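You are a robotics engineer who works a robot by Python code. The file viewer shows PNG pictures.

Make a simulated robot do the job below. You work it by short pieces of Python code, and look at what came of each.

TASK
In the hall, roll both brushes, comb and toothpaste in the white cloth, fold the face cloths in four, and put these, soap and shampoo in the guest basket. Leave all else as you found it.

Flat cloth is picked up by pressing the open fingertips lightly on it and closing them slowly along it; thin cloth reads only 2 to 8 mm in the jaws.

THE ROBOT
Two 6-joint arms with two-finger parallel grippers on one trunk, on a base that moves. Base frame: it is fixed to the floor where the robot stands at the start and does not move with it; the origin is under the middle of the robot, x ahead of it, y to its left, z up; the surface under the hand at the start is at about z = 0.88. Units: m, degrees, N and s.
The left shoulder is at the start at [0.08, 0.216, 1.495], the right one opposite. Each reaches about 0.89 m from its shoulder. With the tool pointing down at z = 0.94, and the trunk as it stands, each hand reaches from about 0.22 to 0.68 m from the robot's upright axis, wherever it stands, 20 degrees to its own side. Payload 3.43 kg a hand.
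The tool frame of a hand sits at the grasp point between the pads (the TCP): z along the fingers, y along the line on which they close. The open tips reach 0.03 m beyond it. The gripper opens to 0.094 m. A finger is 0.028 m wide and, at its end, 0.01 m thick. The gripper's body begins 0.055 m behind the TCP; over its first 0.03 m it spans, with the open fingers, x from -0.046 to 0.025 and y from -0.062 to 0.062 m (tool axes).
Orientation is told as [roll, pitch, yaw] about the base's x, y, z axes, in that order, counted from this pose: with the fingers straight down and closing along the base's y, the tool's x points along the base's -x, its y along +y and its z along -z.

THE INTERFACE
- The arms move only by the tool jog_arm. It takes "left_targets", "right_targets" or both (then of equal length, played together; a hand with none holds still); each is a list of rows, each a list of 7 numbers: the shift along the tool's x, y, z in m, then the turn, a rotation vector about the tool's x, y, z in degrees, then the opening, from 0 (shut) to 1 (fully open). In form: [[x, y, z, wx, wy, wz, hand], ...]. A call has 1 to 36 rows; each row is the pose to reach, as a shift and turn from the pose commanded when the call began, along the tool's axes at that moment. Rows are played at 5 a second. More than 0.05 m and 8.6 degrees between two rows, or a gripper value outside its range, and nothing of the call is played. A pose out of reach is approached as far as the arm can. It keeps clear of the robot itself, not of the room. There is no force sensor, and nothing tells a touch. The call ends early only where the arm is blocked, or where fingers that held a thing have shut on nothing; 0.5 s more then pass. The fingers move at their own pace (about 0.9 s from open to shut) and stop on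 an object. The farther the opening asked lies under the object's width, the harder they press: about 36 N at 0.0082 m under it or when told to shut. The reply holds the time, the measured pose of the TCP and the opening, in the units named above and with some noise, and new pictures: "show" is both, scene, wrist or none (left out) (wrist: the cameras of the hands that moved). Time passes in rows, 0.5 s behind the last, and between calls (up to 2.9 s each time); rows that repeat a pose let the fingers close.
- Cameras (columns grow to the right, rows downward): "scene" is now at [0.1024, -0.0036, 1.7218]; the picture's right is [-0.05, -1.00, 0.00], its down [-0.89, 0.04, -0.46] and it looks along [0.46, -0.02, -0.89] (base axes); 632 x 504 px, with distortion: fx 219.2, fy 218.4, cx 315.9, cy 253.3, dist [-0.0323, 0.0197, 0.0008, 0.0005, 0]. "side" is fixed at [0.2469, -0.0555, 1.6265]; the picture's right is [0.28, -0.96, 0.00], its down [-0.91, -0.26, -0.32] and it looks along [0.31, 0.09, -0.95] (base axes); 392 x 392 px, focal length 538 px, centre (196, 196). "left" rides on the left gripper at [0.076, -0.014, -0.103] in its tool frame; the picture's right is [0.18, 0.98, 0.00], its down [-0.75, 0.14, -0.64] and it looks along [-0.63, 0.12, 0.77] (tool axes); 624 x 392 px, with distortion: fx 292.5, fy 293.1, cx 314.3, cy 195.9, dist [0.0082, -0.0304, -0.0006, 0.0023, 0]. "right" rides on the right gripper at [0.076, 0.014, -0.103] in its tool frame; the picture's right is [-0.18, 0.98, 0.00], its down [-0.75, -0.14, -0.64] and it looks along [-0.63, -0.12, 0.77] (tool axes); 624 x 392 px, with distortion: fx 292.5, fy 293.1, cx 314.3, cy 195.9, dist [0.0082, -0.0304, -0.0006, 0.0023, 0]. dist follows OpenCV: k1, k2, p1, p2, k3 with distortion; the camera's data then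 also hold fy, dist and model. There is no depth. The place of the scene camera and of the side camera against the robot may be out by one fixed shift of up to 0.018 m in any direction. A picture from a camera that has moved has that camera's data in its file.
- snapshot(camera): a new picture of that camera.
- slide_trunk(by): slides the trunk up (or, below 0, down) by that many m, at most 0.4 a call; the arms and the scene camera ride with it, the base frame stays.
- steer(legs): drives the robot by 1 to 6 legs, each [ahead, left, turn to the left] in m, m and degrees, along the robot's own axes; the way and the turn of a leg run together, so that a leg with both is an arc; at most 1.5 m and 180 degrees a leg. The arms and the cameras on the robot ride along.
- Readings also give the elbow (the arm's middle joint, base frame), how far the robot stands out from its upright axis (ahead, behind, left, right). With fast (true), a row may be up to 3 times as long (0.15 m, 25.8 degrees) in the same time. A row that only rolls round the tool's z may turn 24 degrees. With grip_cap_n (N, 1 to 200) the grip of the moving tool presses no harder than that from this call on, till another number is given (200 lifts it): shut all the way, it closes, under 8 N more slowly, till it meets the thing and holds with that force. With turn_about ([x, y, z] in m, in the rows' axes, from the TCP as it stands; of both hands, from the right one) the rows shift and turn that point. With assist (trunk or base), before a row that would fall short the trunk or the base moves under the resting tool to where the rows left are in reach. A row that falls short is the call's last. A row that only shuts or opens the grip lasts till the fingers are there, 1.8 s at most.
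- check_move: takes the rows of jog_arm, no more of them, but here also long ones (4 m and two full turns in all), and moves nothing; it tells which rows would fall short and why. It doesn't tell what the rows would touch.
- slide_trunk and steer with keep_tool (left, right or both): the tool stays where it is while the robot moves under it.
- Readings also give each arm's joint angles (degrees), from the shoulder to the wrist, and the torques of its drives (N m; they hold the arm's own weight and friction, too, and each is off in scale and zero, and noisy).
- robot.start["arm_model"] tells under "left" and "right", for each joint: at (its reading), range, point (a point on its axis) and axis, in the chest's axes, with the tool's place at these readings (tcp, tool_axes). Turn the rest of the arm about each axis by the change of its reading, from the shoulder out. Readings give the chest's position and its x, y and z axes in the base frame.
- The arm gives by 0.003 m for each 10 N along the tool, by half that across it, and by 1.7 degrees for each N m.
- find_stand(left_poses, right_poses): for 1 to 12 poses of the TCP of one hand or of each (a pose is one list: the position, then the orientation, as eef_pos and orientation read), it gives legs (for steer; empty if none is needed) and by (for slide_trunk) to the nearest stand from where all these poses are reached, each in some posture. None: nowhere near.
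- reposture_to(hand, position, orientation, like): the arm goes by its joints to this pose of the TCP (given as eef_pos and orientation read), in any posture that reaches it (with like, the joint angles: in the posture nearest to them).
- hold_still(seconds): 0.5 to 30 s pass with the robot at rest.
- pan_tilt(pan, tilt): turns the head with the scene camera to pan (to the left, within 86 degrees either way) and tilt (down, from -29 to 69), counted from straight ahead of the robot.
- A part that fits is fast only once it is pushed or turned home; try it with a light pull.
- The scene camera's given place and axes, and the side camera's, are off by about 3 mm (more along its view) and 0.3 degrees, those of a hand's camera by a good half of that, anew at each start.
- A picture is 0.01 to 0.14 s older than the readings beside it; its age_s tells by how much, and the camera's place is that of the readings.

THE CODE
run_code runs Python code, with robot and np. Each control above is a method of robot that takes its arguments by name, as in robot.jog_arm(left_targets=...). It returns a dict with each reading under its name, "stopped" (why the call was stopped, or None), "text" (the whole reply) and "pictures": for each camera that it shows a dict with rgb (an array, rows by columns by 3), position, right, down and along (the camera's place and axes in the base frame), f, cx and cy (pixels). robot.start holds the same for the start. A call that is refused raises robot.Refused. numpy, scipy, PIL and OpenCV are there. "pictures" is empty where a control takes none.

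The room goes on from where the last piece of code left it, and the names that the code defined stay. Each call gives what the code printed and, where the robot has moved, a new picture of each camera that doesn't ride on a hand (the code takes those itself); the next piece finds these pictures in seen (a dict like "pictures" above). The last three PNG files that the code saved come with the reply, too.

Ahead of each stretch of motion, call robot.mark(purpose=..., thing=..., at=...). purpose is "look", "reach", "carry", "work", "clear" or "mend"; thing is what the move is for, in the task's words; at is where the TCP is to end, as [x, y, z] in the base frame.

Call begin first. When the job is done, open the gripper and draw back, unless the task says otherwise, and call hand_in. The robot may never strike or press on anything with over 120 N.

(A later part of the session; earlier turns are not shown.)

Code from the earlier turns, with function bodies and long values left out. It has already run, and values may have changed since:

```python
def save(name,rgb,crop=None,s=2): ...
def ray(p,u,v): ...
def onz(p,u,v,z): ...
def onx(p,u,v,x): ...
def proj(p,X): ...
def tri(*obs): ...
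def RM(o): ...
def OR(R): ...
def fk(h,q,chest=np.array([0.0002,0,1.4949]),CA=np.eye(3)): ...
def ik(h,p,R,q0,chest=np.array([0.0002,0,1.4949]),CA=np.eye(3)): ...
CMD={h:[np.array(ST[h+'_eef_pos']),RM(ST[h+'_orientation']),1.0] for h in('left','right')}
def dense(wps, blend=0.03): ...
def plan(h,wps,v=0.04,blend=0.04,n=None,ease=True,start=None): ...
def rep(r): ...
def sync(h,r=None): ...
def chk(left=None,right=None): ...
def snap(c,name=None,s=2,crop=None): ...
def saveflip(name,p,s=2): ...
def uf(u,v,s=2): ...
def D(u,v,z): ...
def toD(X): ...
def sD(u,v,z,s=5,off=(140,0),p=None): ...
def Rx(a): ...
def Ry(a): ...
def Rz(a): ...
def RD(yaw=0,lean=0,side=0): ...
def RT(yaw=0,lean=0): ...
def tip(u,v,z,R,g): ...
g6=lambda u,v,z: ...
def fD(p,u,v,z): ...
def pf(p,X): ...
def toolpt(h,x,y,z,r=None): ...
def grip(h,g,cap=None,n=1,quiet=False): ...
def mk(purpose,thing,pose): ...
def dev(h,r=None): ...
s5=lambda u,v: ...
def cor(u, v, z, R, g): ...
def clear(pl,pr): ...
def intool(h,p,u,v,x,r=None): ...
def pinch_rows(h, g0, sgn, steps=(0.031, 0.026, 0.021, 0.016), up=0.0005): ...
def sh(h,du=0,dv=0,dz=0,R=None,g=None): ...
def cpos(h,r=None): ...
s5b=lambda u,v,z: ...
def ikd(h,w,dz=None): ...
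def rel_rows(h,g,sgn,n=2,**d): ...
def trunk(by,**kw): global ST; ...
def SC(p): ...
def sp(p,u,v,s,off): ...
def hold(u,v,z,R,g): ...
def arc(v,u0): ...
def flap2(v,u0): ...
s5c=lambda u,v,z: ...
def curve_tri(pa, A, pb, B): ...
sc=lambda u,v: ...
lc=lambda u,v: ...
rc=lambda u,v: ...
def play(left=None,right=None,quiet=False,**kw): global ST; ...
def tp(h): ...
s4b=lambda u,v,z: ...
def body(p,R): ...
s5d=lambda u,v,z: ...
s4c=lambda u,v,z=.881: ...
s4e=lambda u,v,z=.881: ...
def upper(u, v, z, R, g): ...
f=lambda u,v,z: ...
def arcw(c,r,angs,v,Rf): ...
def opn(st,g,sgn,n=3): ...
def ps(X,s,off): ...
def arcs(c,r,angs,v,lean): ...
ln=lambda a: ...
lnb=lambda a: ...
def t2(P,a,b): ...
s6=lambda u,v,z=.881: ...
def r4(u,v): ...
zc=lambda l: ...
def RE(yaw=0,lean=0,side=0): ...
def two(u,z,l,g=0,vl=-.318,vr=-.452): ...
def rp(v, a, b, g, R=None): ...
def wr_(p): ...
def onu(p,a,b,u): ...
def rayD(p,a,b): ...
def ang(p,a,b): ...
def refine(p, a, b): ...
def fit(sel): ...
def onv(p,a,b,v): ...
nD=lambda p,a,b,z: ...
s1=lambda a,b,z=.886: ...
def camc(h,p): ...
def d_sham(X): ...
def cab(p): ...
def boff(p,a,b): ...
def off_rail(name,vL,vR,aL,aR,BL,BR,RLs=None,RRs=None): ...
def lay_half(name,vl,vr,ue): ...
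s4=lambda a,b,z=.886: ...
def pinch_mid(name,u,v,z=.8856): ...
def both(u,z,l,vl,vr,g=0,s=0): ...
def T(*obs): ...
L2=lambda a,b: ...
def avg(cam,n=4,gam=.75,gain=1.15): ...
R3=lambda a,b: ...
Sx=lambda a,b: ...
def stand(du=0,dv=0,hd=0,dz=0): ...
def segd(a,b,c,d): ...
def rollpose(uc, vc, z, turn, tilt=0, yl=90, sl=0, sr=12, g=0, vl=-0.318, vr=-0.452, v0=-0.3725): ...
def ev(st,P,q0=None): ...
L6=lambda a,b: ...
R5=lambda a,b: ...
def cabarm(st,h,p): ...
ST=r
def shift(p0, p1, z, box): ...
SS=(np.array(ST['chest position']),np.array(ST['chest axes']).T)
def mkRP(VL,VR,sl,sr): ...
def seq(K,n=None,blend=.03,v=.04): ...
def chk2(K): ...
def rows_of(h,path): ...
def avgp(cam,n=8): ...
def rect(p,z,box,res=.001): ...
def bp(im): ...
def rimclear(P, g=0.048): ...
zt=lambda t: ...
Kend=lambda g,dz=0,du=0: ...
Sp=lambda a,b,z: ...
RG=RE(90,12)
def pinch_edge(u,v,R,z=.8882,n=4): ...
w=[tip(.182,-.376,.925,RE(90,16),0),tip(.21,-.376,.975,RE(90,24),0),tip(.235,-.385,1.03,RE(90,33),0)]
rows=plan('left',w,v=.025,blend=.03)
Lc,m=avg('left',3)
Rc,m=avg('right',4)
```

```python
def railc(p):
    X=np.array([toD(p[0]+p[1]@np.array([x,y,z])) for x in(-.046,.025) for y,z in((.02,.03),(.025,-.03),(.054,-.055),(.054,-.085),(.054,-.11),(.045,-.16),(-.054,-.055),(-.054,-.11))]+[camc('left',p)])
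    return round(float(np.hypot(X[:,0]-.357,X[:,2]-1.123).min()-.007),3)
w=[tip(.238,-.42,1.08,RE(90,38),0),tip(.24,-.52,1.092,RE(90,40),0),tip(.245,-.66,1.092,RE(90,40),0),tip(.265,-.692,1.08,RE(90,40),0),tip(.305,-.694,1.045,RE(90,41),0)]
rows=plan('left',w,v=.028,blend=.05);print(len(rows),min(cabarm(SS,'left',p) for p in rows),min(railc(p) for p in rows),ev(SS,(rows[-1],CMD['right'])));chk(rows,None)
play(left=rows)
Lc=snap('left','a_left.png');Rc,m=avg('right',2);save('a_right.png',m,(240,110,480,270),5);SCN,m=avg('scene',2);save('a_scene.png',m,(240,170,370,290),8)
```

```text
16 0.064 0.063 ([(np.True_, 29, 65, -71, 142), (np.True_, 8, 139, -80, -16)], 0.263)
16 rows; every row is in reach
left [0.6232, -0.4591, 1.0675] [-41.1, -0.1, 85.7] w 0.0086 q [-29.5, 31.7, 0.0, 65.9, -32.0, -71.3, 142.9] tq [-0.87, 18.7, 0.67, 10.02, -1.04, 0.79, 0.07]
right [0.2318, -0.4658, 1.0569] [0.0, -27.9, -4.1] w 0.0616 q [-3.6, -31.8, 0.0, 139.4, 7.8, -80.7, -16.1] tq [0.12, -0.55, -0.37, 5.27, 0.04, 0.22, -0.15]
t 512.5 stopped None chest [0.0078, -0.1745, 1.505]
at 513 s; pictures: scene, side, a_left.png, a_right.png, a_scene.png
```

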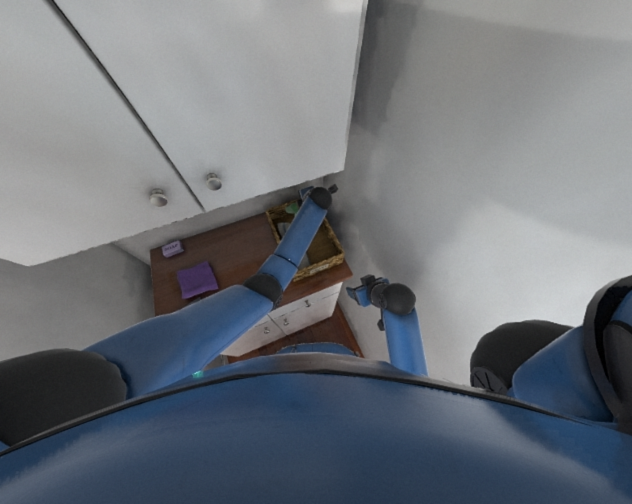

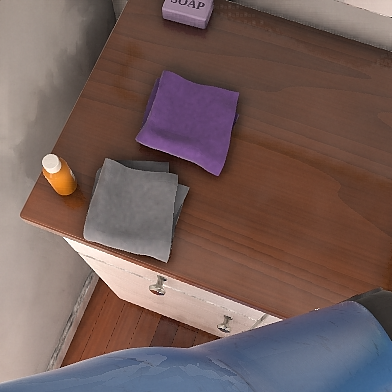

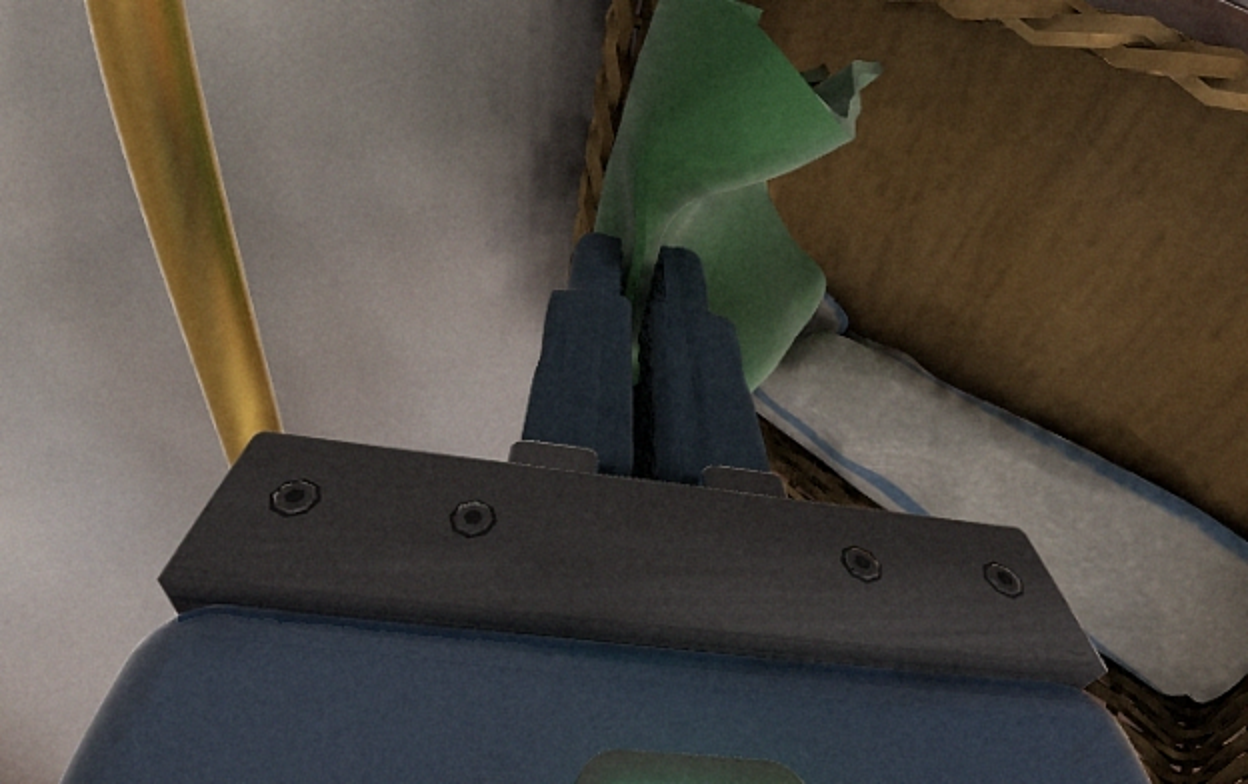

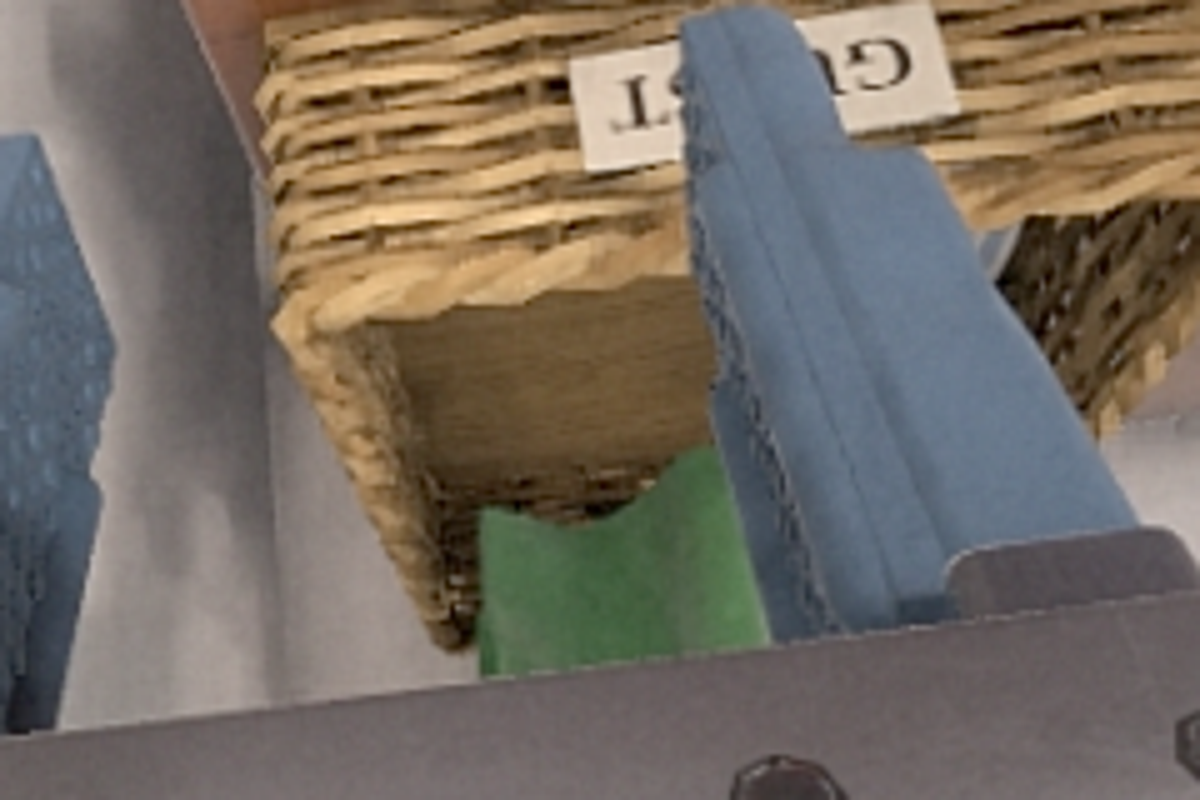

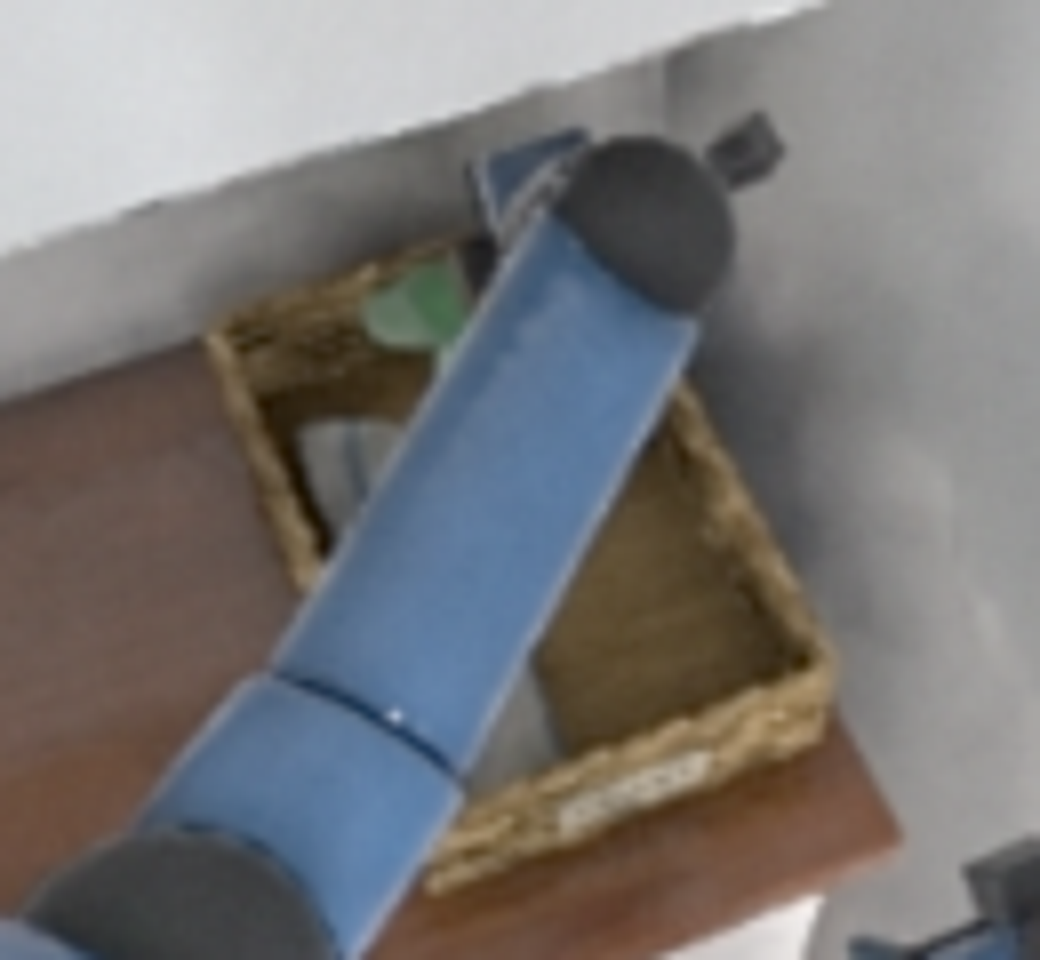

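```python
Rx5=lambda a,b:(Rc,240+(a+.5)/5-.5,110+(b+.5)/5-.5)
print('right near corner',T(L2(878,66),Rx5(480,510)))
print('left flute',T(L2(825,280),Rx5(712,448)))
print('hem middle',T(L2(768,184),Rx5(570,525)))
print([nD(Lc,762,10,z) for z in(.93,.945,.96)])
```

```text
right near corner (array([ 0.306, -0.744,  0.931]), [0.0002, 0.0002])
left flute (array([ 0.296, -0.661,  0.921]), [0.0043, 0.0043])
hem middle (array([ 0.324, -0.705,  0.939]), [0.0073, 0.0073])
[array([ 0.3545, -0.7494,  0.93  ]), array([ 0.346 , -0.7508,  0.945 ]), array([ 0.3376, -0.7522,  0.96  ])]
at 513 s; pictures: none, as the robot has not moved
```

```python
def lay(v,dz,uend=.184,u0=.332,lend=32):
    k=uend-.186
    return [tip(u0,v+.002,1.018+dz,RE(90,41),0),tip(u0-.002,v+.001,1.002+dz,RE(90,40),0),tip(.293+k,v,.985+dz,RE(90,38),0),tip(.262+k,v,.966+dz,RE(90,36),0),tip(.228+k,v,.94+dz,RE(90,35),0),tip(.205+k,v,.921+dz,RE(90,33),0),tip(uend,v,.909+dz,RE(90,lend),0)]
def nearrim(p):
    X=np.array([toD(p[0]+p[1]@np.array([x,-y,z])) for x in(-.046,.025) for y,z in((.028,.03),(.033,-.03),(.055,-.055),(.055,-.07),(.055,-.085),(.055,-.11),(-.055,-.055),(-.055,-.07),(-.055,-.085),(-.055,-.11))])
    return round(float(np.hypot(np.maximum(0,np.abs(X[:,0]-.068)-.007),np.maximum(0,X[:,2]-.964)).min()),3)
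w=lay(-.698,0);rows=plan('left',w,v=.018,blend=.012)
print(len(rows),min(railc(p) for p in rows),min(nearrim(p) for p in rows),min(ev(SS,(p,CMD['right']))[1] for p in rows[-3:]));chk(rows,None)
play(left=rows)
Lc,m=avg('left',2);save('a_left.png',m);SCN,m=avg('scene',3);save('a_scene.png',m,(240,170,370,290),8)
```

```text
14 0.034 0.009 0.181
14 rows; every row is in reach
left [0.5059, -0.455, 0.9345] [-32.1, -0.1, 85.9] w 0.0082 q [-38.1, 24.3, 0.0, 57.5, -29.5, -66.7, 156.6] tq [-1.28, 16.44, 0.48, 9.1, -0.66, 0.38, 0.09]
right [0.2318, -0.4657, 1.0569] [0.0, -27.9, -4.1] w 0.0616 q [-3.6, -31.8, 0.0, 139.4, 7.8, -80.7, -16.1] tq [0.16, -0.94, -0.35, 5.38, 0.04, 0.25, -0.13]
t 516.4 stopped None chest [0.0078, -0.1744, 1.505]
at 516 s; pictures: scene, side, a_left.png, a_scene.png
```

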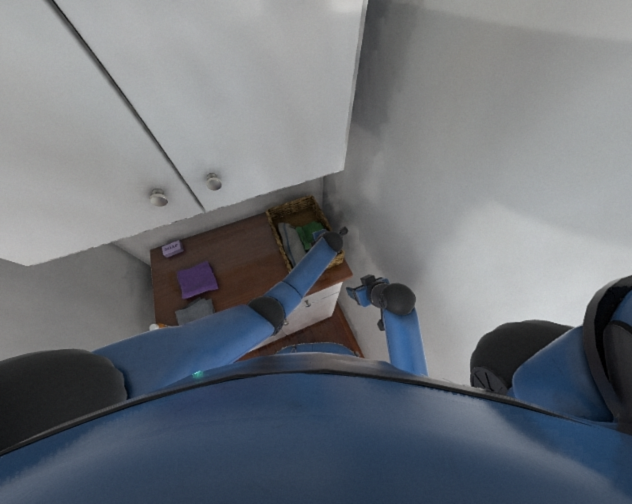

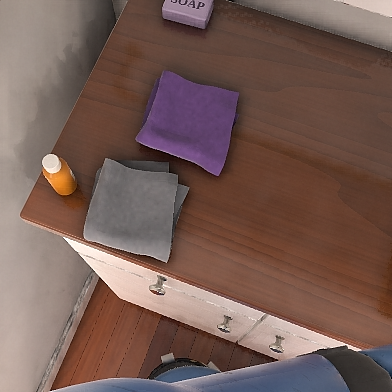

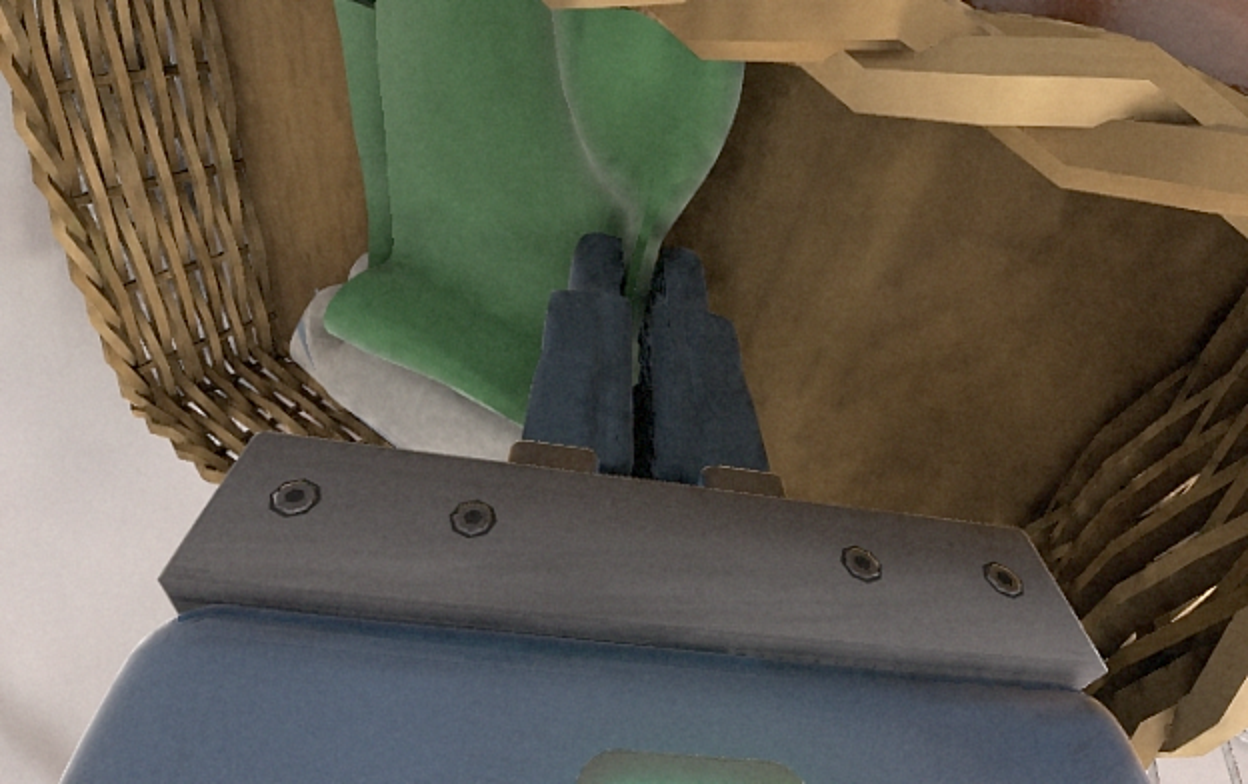

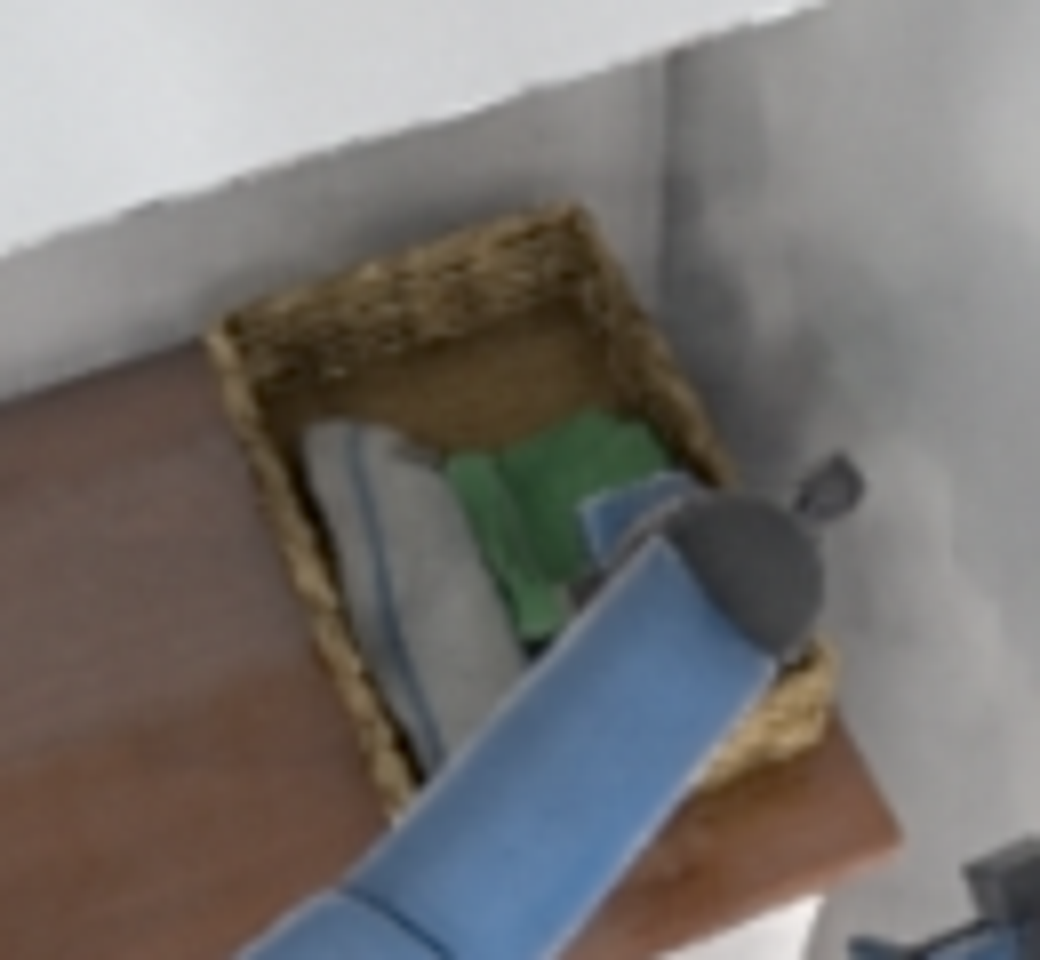

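```python
def letgo(name):
    p,R,_=CMD['left'];u,v,z=toD(p+.03*R[:,2])
    rows=[(p,R,g/.094) for g in(.016,.026,.028,.028)]
    w=[tip(u-.014,v,z+.03,RE(90,28),.028),tip(u-.005,v+.008,max(z+.075,1.0),RE(90,20),.034),tip(u+.01,v+.05,max(z+.085,1.01),RE(90,16),.041)]
    rows+=plan('left',w,v=.03,blend=.02,start=rows[-1])
    print(min(nearrim(p) for p in rows),min(cabarm(SS,'left',p) for p in rows))
    mk('clear',name,w[-1]);play(left=rows,quiet=True)
letgo('green face cloth')
Lc,m=avg('left',3);save('a_left.png',m);SCN,m=avg('scene',4);save('a_scene.png',m,(240,170,370,290),8)
```

```text
0.009 0.072
at 524 s; pictures: scene, side, a_left.png, a_scene.png
```

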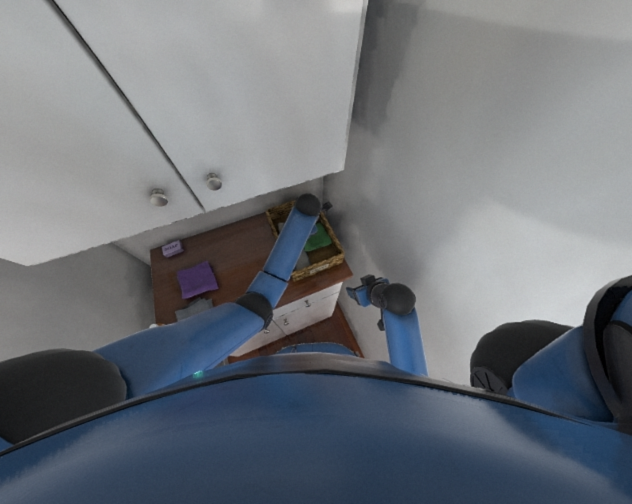

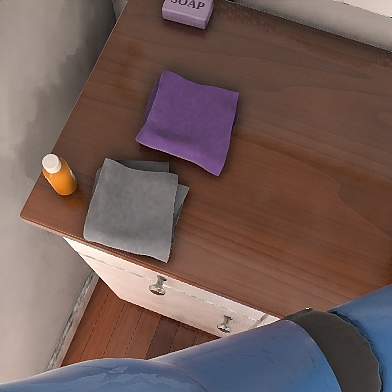

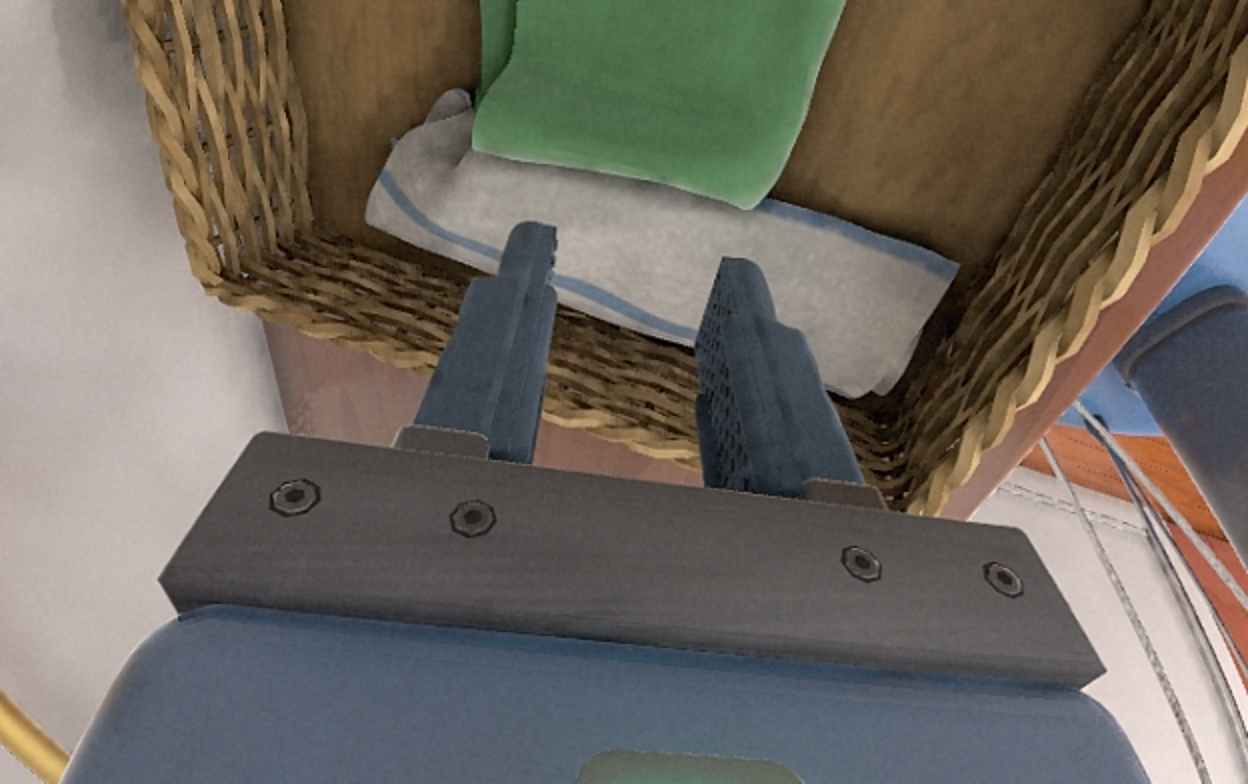

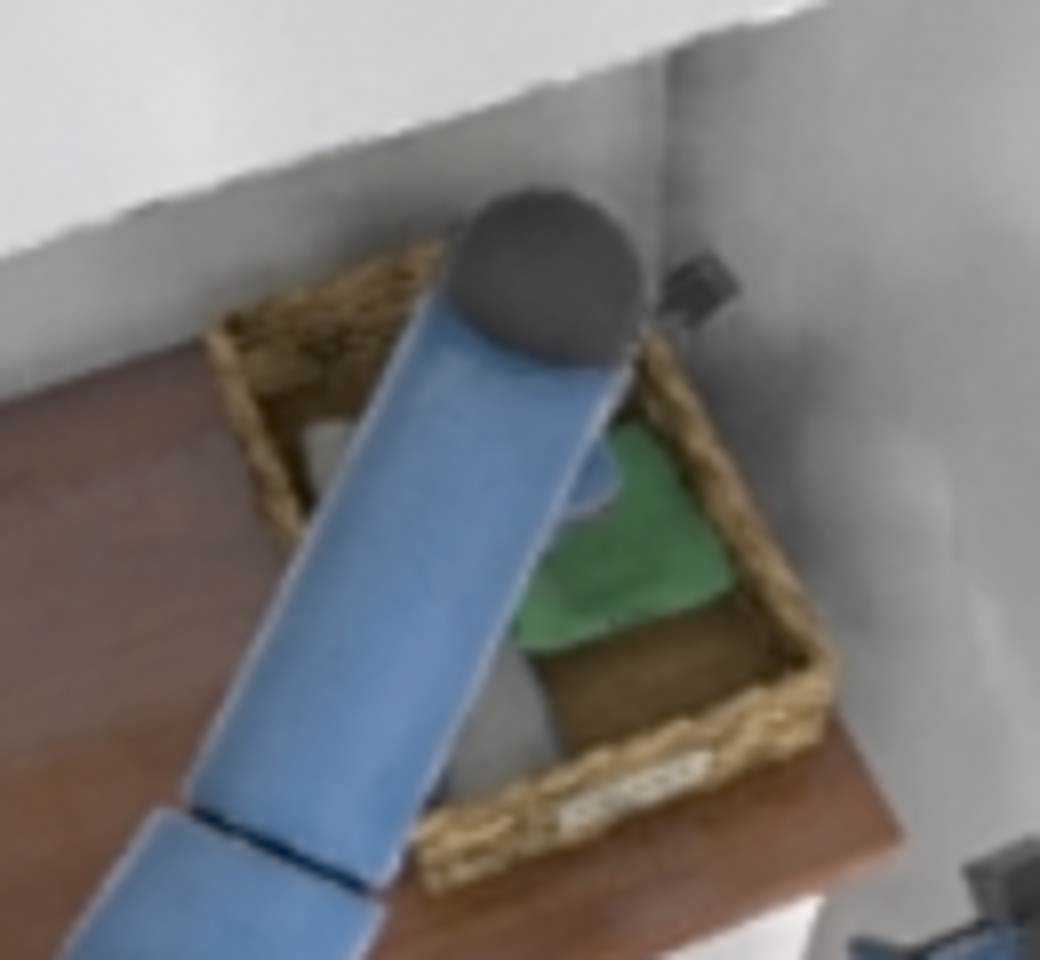

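```python
RG=RE(90,11)
w=[tip(.19,-.50,1.008,RE(90,14),.044),tip(.18,-.30,.985,RG,.047),tip(.174,-.21,.955,RG,.047),tip(.174,-.19,.925,RG,.047)]
rows=plan('left',w,v=.045,blend=.06);print(len(rows),min(cabarm(SS,'left',p) for p in rows));chk(rows,None)
mk('reach','purple face cloth',tip(.178,-.19,.888,RG,0))
play(left=rows)
Lc,m=avg('left',3);save('a_left.png',m);SCN,m=avg('scene',6);save('a_scene.png',m,(255,185,355,290),10)
```

```text
12 0.07
12 rows; every row is in reach
left [0.5436, 0.0516, 0.9547] [-11.2, -0.1, 85.6] w 0.0464 q [35.5, -2.5, 0.0, 101.8, 2.9, -88.4, 74.7] tq [-1.21, 7.48, 0.68, 9.47, -0.07, 0.4, 0.06]
right [0.2318, -0.4657, 1.0569] [0.0, -27.9, -4.1] w 0.0616 q [-3.6, -31.8, 0.0, 139.4, 7.8, -80.7, -16.1] tq [0.02, -0.74, -0.28, 5.24, 0.02, 0.23, -0.13]
t 526.9 stopped None chest [0.0079, -0.1744, 1.505]
at 527 s; pictures: scene, side, a_left.png, a_scene.png
```

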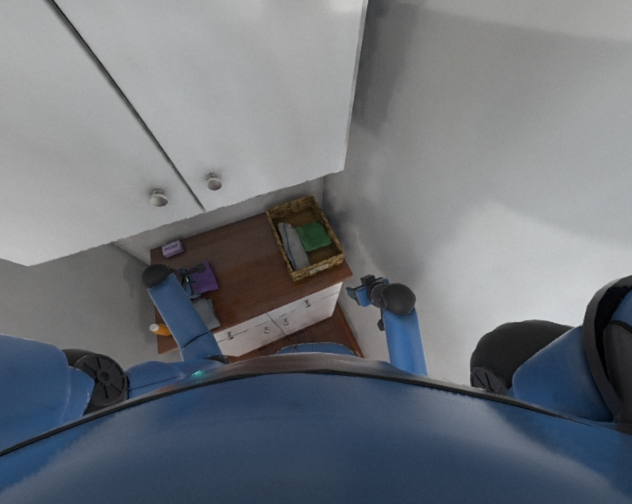

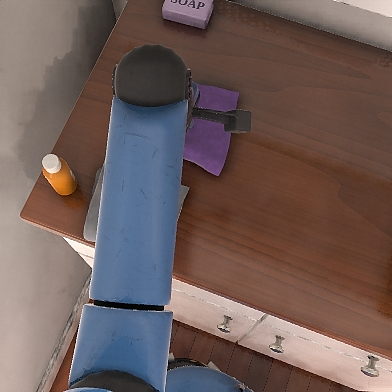

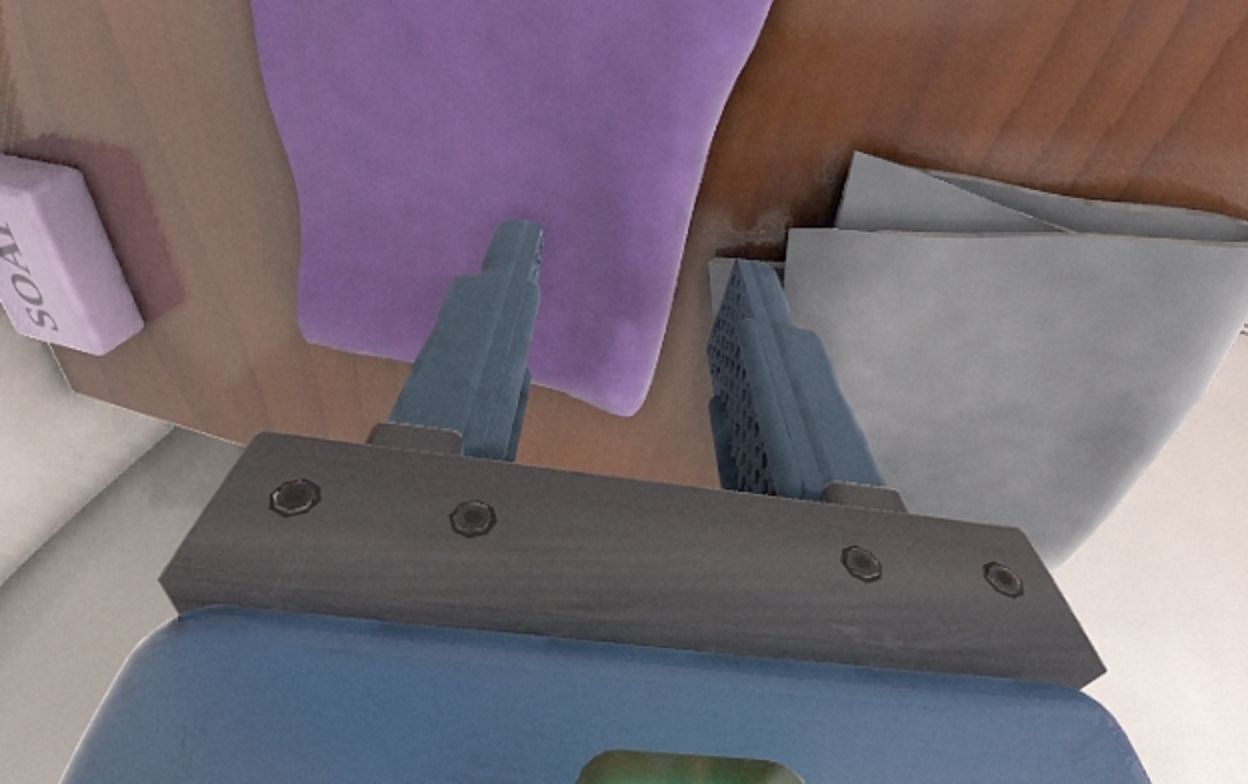

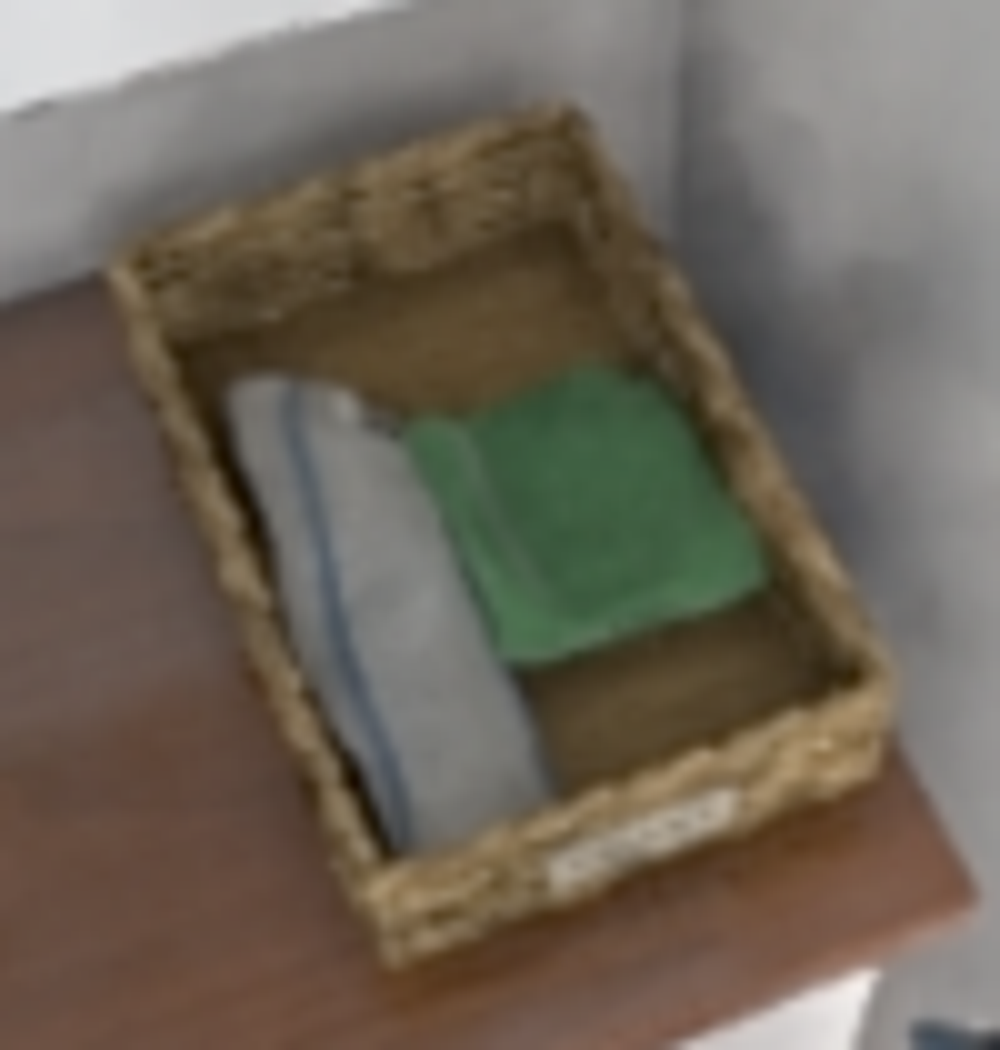

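```python
print('nose',[nD(Lc,a,b,.893)[:2] for a,b in[(773,3),(735,85),(708,160),(690,230),(668,320),(640,405)]])
for z in(.883,.889): print('grey',z,[nD(Lc,a,b,z)[:2] for a,b in[(710,260),(712,300),(790,229),(856,152)]])
print('far',[nD(Lc,a,b,.893)[:2] for a,b in[(250,3),(298,200),(302,338)]])
print('soap',[nD(Lc,a,b,z) for a,b,z in[(82,172,.88),(145,325,.88),(103,355,.904),(22,190,.904)]])
Sx=lambda a,b,z:toD(onz(*sp(SCN,a,b,10,(255,185)),z)).round(3)
SCN=snap('scene');print('green in basket',Sx(410,422,.915),Sx(585,362,.897),Sx(655,382,.90),Sx(770,580,.9),Sx(520,662,.91),'rim',Sx(112,268,.96),Sx(568,108,.96))
```

```text
nose [array([ 0.1583, -0.2553]), array([ 0.1617, -0.237 ]), array([ 0.1634, -0.2179]), array([ 0.1632, -0.1976]), array([ 0.1625, -0.1663]), array([ 0.1644, -0.1283])]
grey 0.883 [array([ 0.1547, -0.1855]), array([ 0.1502, -0.172 ]), array([ 0.1345, -0.2015]), array([ 0.1252, -0.2265])]
grey 0.889 [array([ 0.1549, -0.1883]), array([ 0.1506, -0.1752]), array([ 0.1354, -0.2038]), array([ 0.1265, -0.2279])]
far [array([ 0.2945, -0.2291]), array([ 0.2895, -0.1741]), array([ 0.2985, -0.1158])]
soap [array([ 0.3924, -0.1556,  0.88  ]), array([ 0.3892, -0.0859,  0.88  ]), array([ 0.3875, -0.0863,  0.904 ]), array([ 0.3934, -0.1575,  0.904 ])]
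green in basket [ 0.295 -0.636  0.915] [ 0.308 -0.726  0.897] [ 0.282 -0.751  0.9  ] [ 0.165 -0.755  0.9  ] [ 0.165 -0.637  0.91 ] rim [ 0.394 -0.536  0.96 ] [ 0.401 -0.758  0.96 ]
at 527 s; pictures: none, as the robot has not moved
```

```python
RA=lambda az,l:Rz(az)@RE(90,l)
w=[tip(.10,-.182,.937,RA(4,11),.048),tip(.035,-.174,.935,RA(9,11),.048),tip(.016,-.173,.922,RA(9,11),.048)]
rows=plan('left',w,v=.035,blend=.03);print(len(rows),ev(SS,(rows[-1],CMD['right'])));chk(rows+[tip(.019,-.173,.888,RA(9,11),.048)],None)
mk('reach','grey face cloth',tip(.019,-.173,.888,RG,0))
play(left=rows)
Lc,m=avg('left',3);save('a_left.png',m)
```

```text
6 ([(np.True_, 27, 120, -84, 68), (np.True_, 8, 139, -80, -16)], 0.345)
7 rows; left hand would fall short: row 4, 5, 6, 7 (row 4: the arm would meet the robot's body; short by 0.037 m and 3.0 degrees; no clear posture reaches the last pose from here; it does with the base -0.071 m ahead and 0.071 to the left; it does with the tool turned by [-22.0, 19.0, -4.0] degrees about the base axes; with assist the robot looks for a place from which the rows are in reach)
REPLY: ["left hand out of reach, approached as far as the arm can: row 4 (row 4: the arm would meet the robot's body; short by 0.037 m and 3.0 degrees)"]
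[(array([75.7788, -7.2569, 14.8512]), array([-0.1,  0.2, -4.3]))]
left [0.4633, 0.0669, 0.9663] [-10.8, 0.1, 90.4] w 0.0464 q [41.4, -14.1, 0.0, 115.0, 3.2, -90.5, 73.7] tq [-1.04, 4.41, 0.58, 9.24, -0.02, 0.23, 0.05]
right [0.2323, -0.4656, 1.0569] [0.0, -27.9, -4.1] w 0.0616 q [-3.6, -31.8, 0.0, 139.4, 7.8, -80.7, -16.1] tq [0.02, -0.94, -0.29, 5.39, 0.02, 0.21, -0.12]
t 528.3 stopped None chest [0.0086, -0.1742, 1.505]
Traceback (most recent call last):
  File "code254", line 6, in <module>
    play(left=rows)
    ~~~~^^^^^^^^^^^
  File "code69", line 16, in play
    raise RuntimeError('stopped/off: '+str(r['stopped']))
RuntimeError: stopped/off: None
at 528 s; pictures: scene, side
```

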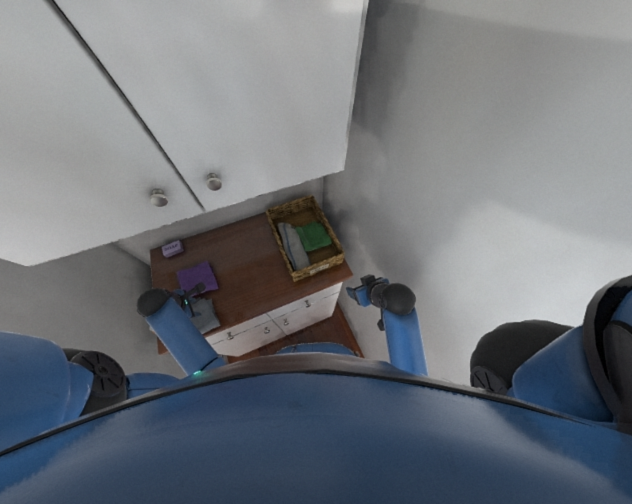

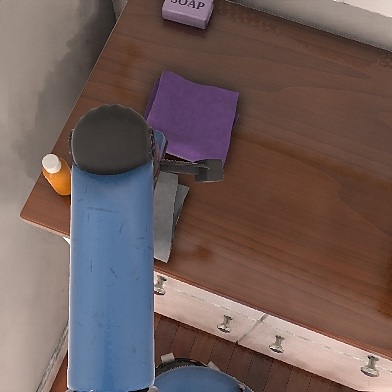

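```python
print(tp('left'))
def emu(st,poses,h='left'):
    ch,CA=st;c0=np.array(ST['chest position']);A0=np.array(ST['chest axes']).T;M=A0@CA.T
    return [(c0+M@(p-ch),M@R,g) for p,R,g in poses]
KEY=[tip(.019,-.173,.888,RA(9,11),.048),tip(.06,-.19,.98,RA(6,22),0),tip(.12,-.25,1.06,RA(0,33),0),tip(.22,-.45,1.092,RE(90,40),0),tip(.332,-.696,1.04,RE(90,41),0),tip(.184,-.698,.927,RE(90,32),0),
     tip(.18,-.45,1.01,RE(90,20),0),tip(.18,-.19,.888,RE(90,11),0),tip(.25,-.25,1.03,RE(45,30),0),tip(.422,-.12,.891,RE(0,32),0),tip(.33,-.45,1.0,RE(0,34),0),tip(.355,-.70,.899,RE(0,32),0),tip(.2,-.4,1.02,RE(0,30),0),
     tip(.075,-.051,.935,RE(0,25),0),tip(.10,-.3,1.04,RE(0,25),0),tip(.125,-.70,.943,RE(0,25),0)]
for s in[(.013,-.054,-8,-.145),(.013,-.054,-5,-.17),(0,-.065,-8,-.15),(-.02,-.065,-12,-.15),(-.05,-.065,-20,-.16),(.013,-.054,0,-.2)]:
    st=stand(*s);r=robot.check_move(left_targets=rows_of('left',emu(st,KEY)))
    print(s,r['text'][:260]);print('   ',[ev(st,(k,CMD['right']))[0][0][1] if ev(st,(k,CMD['right']))[0][0][0] else 'X' for k in KEY])
```

```text
[ 0.0917 -0.1807  0.9368]
Traceback (most recent call last):
  File "code255", line 10, in <module>
    st=stand(*s);r=robot.check_move(left_targets=rows_of('left',emu(st,KEY)))
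                   ~~~~~~~~~~~~~~~~^^^^^^^^^^^^^^^^^^^^^^^^^^^^^^^^^^^^^^^^^^
Refused: row 16 goes too far
at 528 s; pictures: scene, side
```

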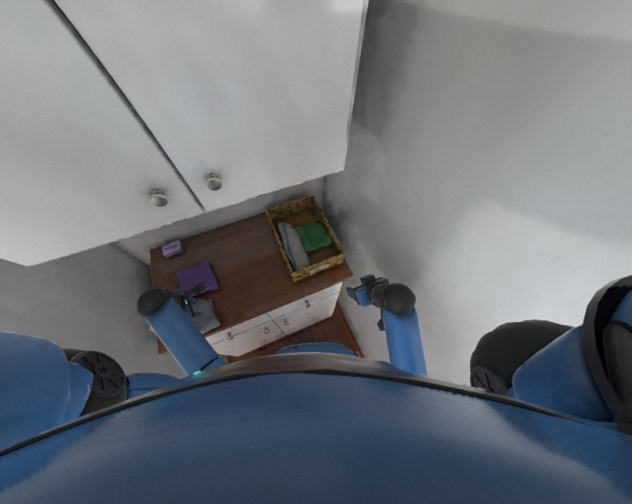

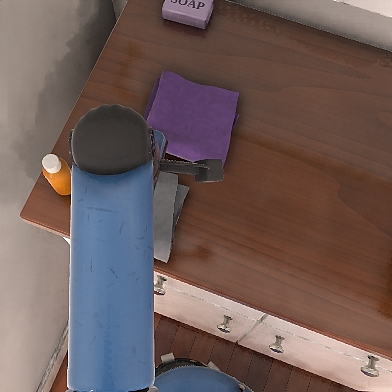

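```python
for s in[(.013,-.054,-8,-.145),(.013,-.054,-5,-.17),(0,-.065,-8,-.15),(-.02,-.065,-12,-.15),(-.05,-.065,-20,-.16),(.013,-.054,0,-.2),(.013,-.054,-8,0)]:
    st=stand(*s);print(s)
    for part in(KEY[:8],KEY[7:]):
        r=robot.check_move(left_targets=rows_of('left',emu(st,part)));print('    ',r['text'][:170])
    e=[ev(st,(k,CMD['right']))[0][0] for k in KEY];print('    ',[x[1] if x[0] else 'X' for x in e])
```

```text
(0.013, -0.054, -8, -0.145)
     left hand would fall short: row 1, 2, 3, 4, 5, 7, 8 (row 1: the arm would meet the robot's body; short by 0.123 m and 7.0 degrees; another posture of the arm reaches the 
     left hand would fall short: row 5, 8, 9 (row 5: the arm is stretched; short by 0.019 m and 0.0 degrees; another posture of the arm reaches the last pose; with assist the 
     [8, 1, 'X', 6, 35, 27, 'X', 8, 7, 48, 23, 'X', 5, 10, 'X', 16]
(0.013, -0.054, -5, -0.17)
     left hand would fall short: row 1, 2, 3, 4, 5, 7, 8 (row 1: the arm would meet the robot's body; short by 0.15 m and 10.0 degrees; another posture of the arm reaches the 
     left hand would fall short: row 5, 8, 9 (row 5: the arm is stretched; short by 0.022 m and 0.0 degrees; another posture of the arm reaches the last pose; with assist the 
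     [2, 'X', 'X', 3, 34, 25, 'X', 4, 3, 45, 21, 'X', 2, 5, 'X', 14]
(0, -0.065, -8, -0.15)
     left hand would fall short: row 1, 2, 3, 4, 7, 8 (row 1: the arm would meet the robot's body; short by 0.114 m and 7.0 degrees; another posture of the arm reaches the las
     left hand would fall short: row 5, 8, 9 (row 5: the arm is stretched; short by 0.02 m and 0.0 degrees; another posture of the arm reaches the last pose; with assist the r
     [6, 'X', 'X', 6, 36, 27, 'X', 8, 7, 49, 24, 'X', 5, 9, 'X', 16]
(-0.02, -0.065, -12, -0.15)
     left hand would fall short: row 3, 4, 7, 8 (row 3: joint 3, 5 at its end (1 is at the shoulder); short by 0.076 m and 8.0 degrees; another posture of the arm reaches the 
     left hand would fall short: row 5, 8, 9 (row 5: the arm is stretched; short by 0.019 m and 0.0 degrees; another posture of the arm reaches the last pose; with assist the 
     [6, 'X', 'X', 6, 36, 27, 'X', 8, 7, 50, 24, 'X', 6, 9, 'X', 16]
(-0.05, -0.065, -20, -0.16)
     left hand would fall short: row 2, 3, 4, 7, 8 (row 2: joint 5 at its end (1 is at the shoulder); short by 0.026 m and 3.0 degrees; another posture of the arm reaches the 
     left hand would fall short: row 8, 9 (row 8: joint 5 at its end (1 is at the shoulder); short by 0.136 m and 0.0 degrees; another posture of the arm reaches the last pose
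     [4, 'X', 'X', 5, 34, 25, 'X', 7, 6, 50, 23, 'X', 4, 7, 'X', 13]
(0.013, -0.054, 0, -0.2)
     left hand would fall short: row 1, 2, 3, 4, 5, 7, 8 (row 1: joint 5 at its end (1 is at the shoulder); short by 0.021 m and 2.0 degrees; another posture of the arm reache
     left hand would fall short: row 5, 6, 7, 8, 9 (row 5: the arm is stretched; short by 0.034 m and 0.0 degrees; no clear posture reaches the last pose from here; it does wi
     ['X', 'X', 'X', 0, 35, 24, 'X', 0, 'X', 42, 19, 'X', 'X', 0, 'X', 12]
(0.013, -0.054, -8, 0)
     left hand would fall short: row 1, 2, 3, 4, 5 (row 1: the arm would meet the robot's body; short by 0.093 m and 8.0 degrees; another posture of the arm reaches the last p
     left hand would fall short: row 3, 5, 6, 8, 9 (row 3: the arm is stretched; short by 0.006 m and 1.0 degrees; the last pose is in reach with the trunk moved by -0.05 m; w
     [35, 21, 13, 30, 22, 16, 21, 34, 32, 'X', 46, 'X', 31, 36, 16, 39]
at 528 s; pictures: scene, side
```

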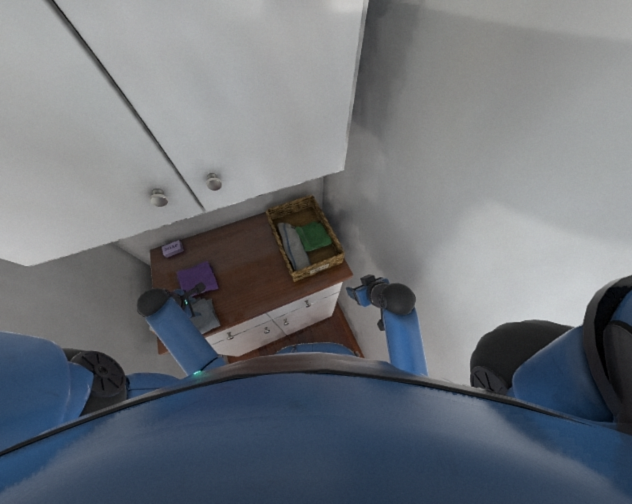

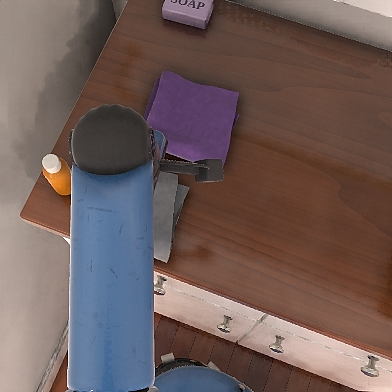

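```python
KG=[tip(.09,-.18,.937,RA(4,11),.048),tip(.016,-.173,.925,RA(9,11),.048),tip(.019,-.173,.888,RA(9,11),.048),tip(.026,-.172,.925,RA(9,16),0),tip(.055,-.17,.975,RA(9,24),0),tip(.085,-.18,1.03,RA(9,33),0),tip(.10,-.2,1.08,RA(9,38),0)]
for s in[(.013,-.054,-4,0),(.013,-.054,0,0),(.013,-.054,4,0),(-.04,-.054,-20,0),(-.06,-.054,-20,0),(-.08,-.054,-20,0),(-.02,-.04,-8,0),(-.01,-.05,-4,0)]:
    st=stand(*s);r=robot.check_move(left_targets=rows_of('left',emu(st,KG)));print(s,r['text'][:150])
```

```text
(0.013, -0.054, -4, 0) every row is in reach
(0.013, -0.054, 0, 0) every row is in reach
(0.013, -0.054, 4, 0) every row is in reach
(-0.04, -0.054, -20, 0) left hand would fall short: row 2, 3, 4, 5, 6, 7 (row 2: the arm would meet the robot's body; short by 0.025 m and 2.0 degrees; the last pose is in re
(-0.06, -0.054, -20, 0) left hand would fall short: row 2, 3, 4, 5, 6, 7 (row 2: the arm would meet the robot's body; short by 0.005 m and 0.0 degrees; another posture of the
(-0.08, -0.054, -20, 0) every row is in reach
(-0.02, -0.04, -8, 0) every row is in reach
(-0.01, -0.05, -4, 0) every row is in reach
at 528 s; pictures: scene, side
```

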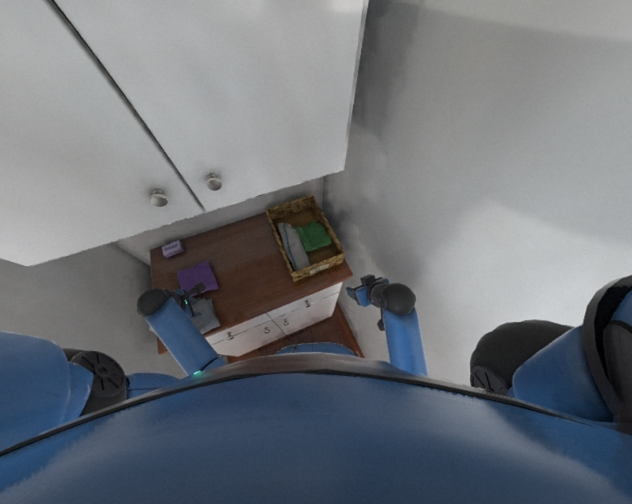

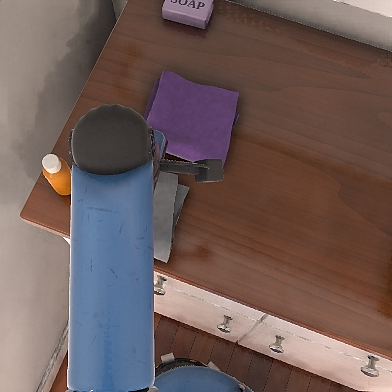

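```python
mk('reach','grey face cloth',tip(.019,-.173,.888,RG,0))
r=robot.steer(legs=[[0,0,18]],keep_tool='left');ST=r;rep(r);sync('left');sync('right')
print(tp('left'),tp('right'),r['robot x, y, heading'])
def chk_ok(left=None,right=None):
    paths={h:list(p) for h,p in(('left',left),('right',right)) if p};n=max(len(p) for p in paths.values())
    for p in paths.values(): p+=[p[-1]]*(n-len(p))
    ii=np.unique(np.linspace(0,n-1,min(n,36)).round().astype(int))
    t=robot.check_move(**{h+'_targets':rows_of(h,[p[i] for i in ii]) for h,p in paths.items()})['text']
    assert t.startswith('every row'),t
w=[tip(.035,-.174,.935,RA(9,11),.048),tip(.016,-.173,.922,RA(9,11),.048)]
rows=plan('left',w,v=.03,blend=.02);chk_ok(rows+[tip(.019,-.173,.888,RA(9,11),.048)])
play(left=rows)
Lc,m=avg('left',3);save('a_left.png',m)
```

```text
left [0.4631, 0.0656, 0.9656] [-10.9, 0.1, 90.6] w 0.0464 q [12.8, -6.4, 0.0, 107.8, 1.1, -90.6, 84.4] tq [-0.59, 6.96, 0.74, 9.38, 0.08, 0.41, 0.02]
right [0.3106, -0.3826, 1.0569] [0.0, -27.9, 13.8] w 0.0616 q [-3.6, -31.8, 0.0, 139.4, 7.8, -80.7, -16.1] tq [0.15, -1.01, -0.23, 5.37, 0.04, 0.24, -0.16]
t 531.3 stopped None chest [0.0078, -0.1743, 1.505]
[ 0.0917 -0.182   0.9361] [-0.0191 -0.6365  1.0304] [0.0104, -0.1742, -6.6]
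left [0.3885, 0.0798, 0.9516] [-11.0, 0.2, 94.4] w 0.0464 q [17.7, -18.1, 0.0, 115.4, 1.5, -86.5, 83.3] tq [-1.45, 2.82, 0.58, 9.28, -0.14, 0.32, 0.07]
right [0.3104, -0.3829, 1.057] [0.0, -28.0, 13.7] w 0.0616 q [-3.6, -31.8, 0.0, 139.4, 7.8, -80.7, -16.1] tq [-0.07, -1.15, -0.4, 5.42, 0.04, 0.27, -0.12]
t 532.4 stopped None chest [0.0077, -0.1744, 1.505]
at 532 s; pictures: scene, side, a_left.png
```

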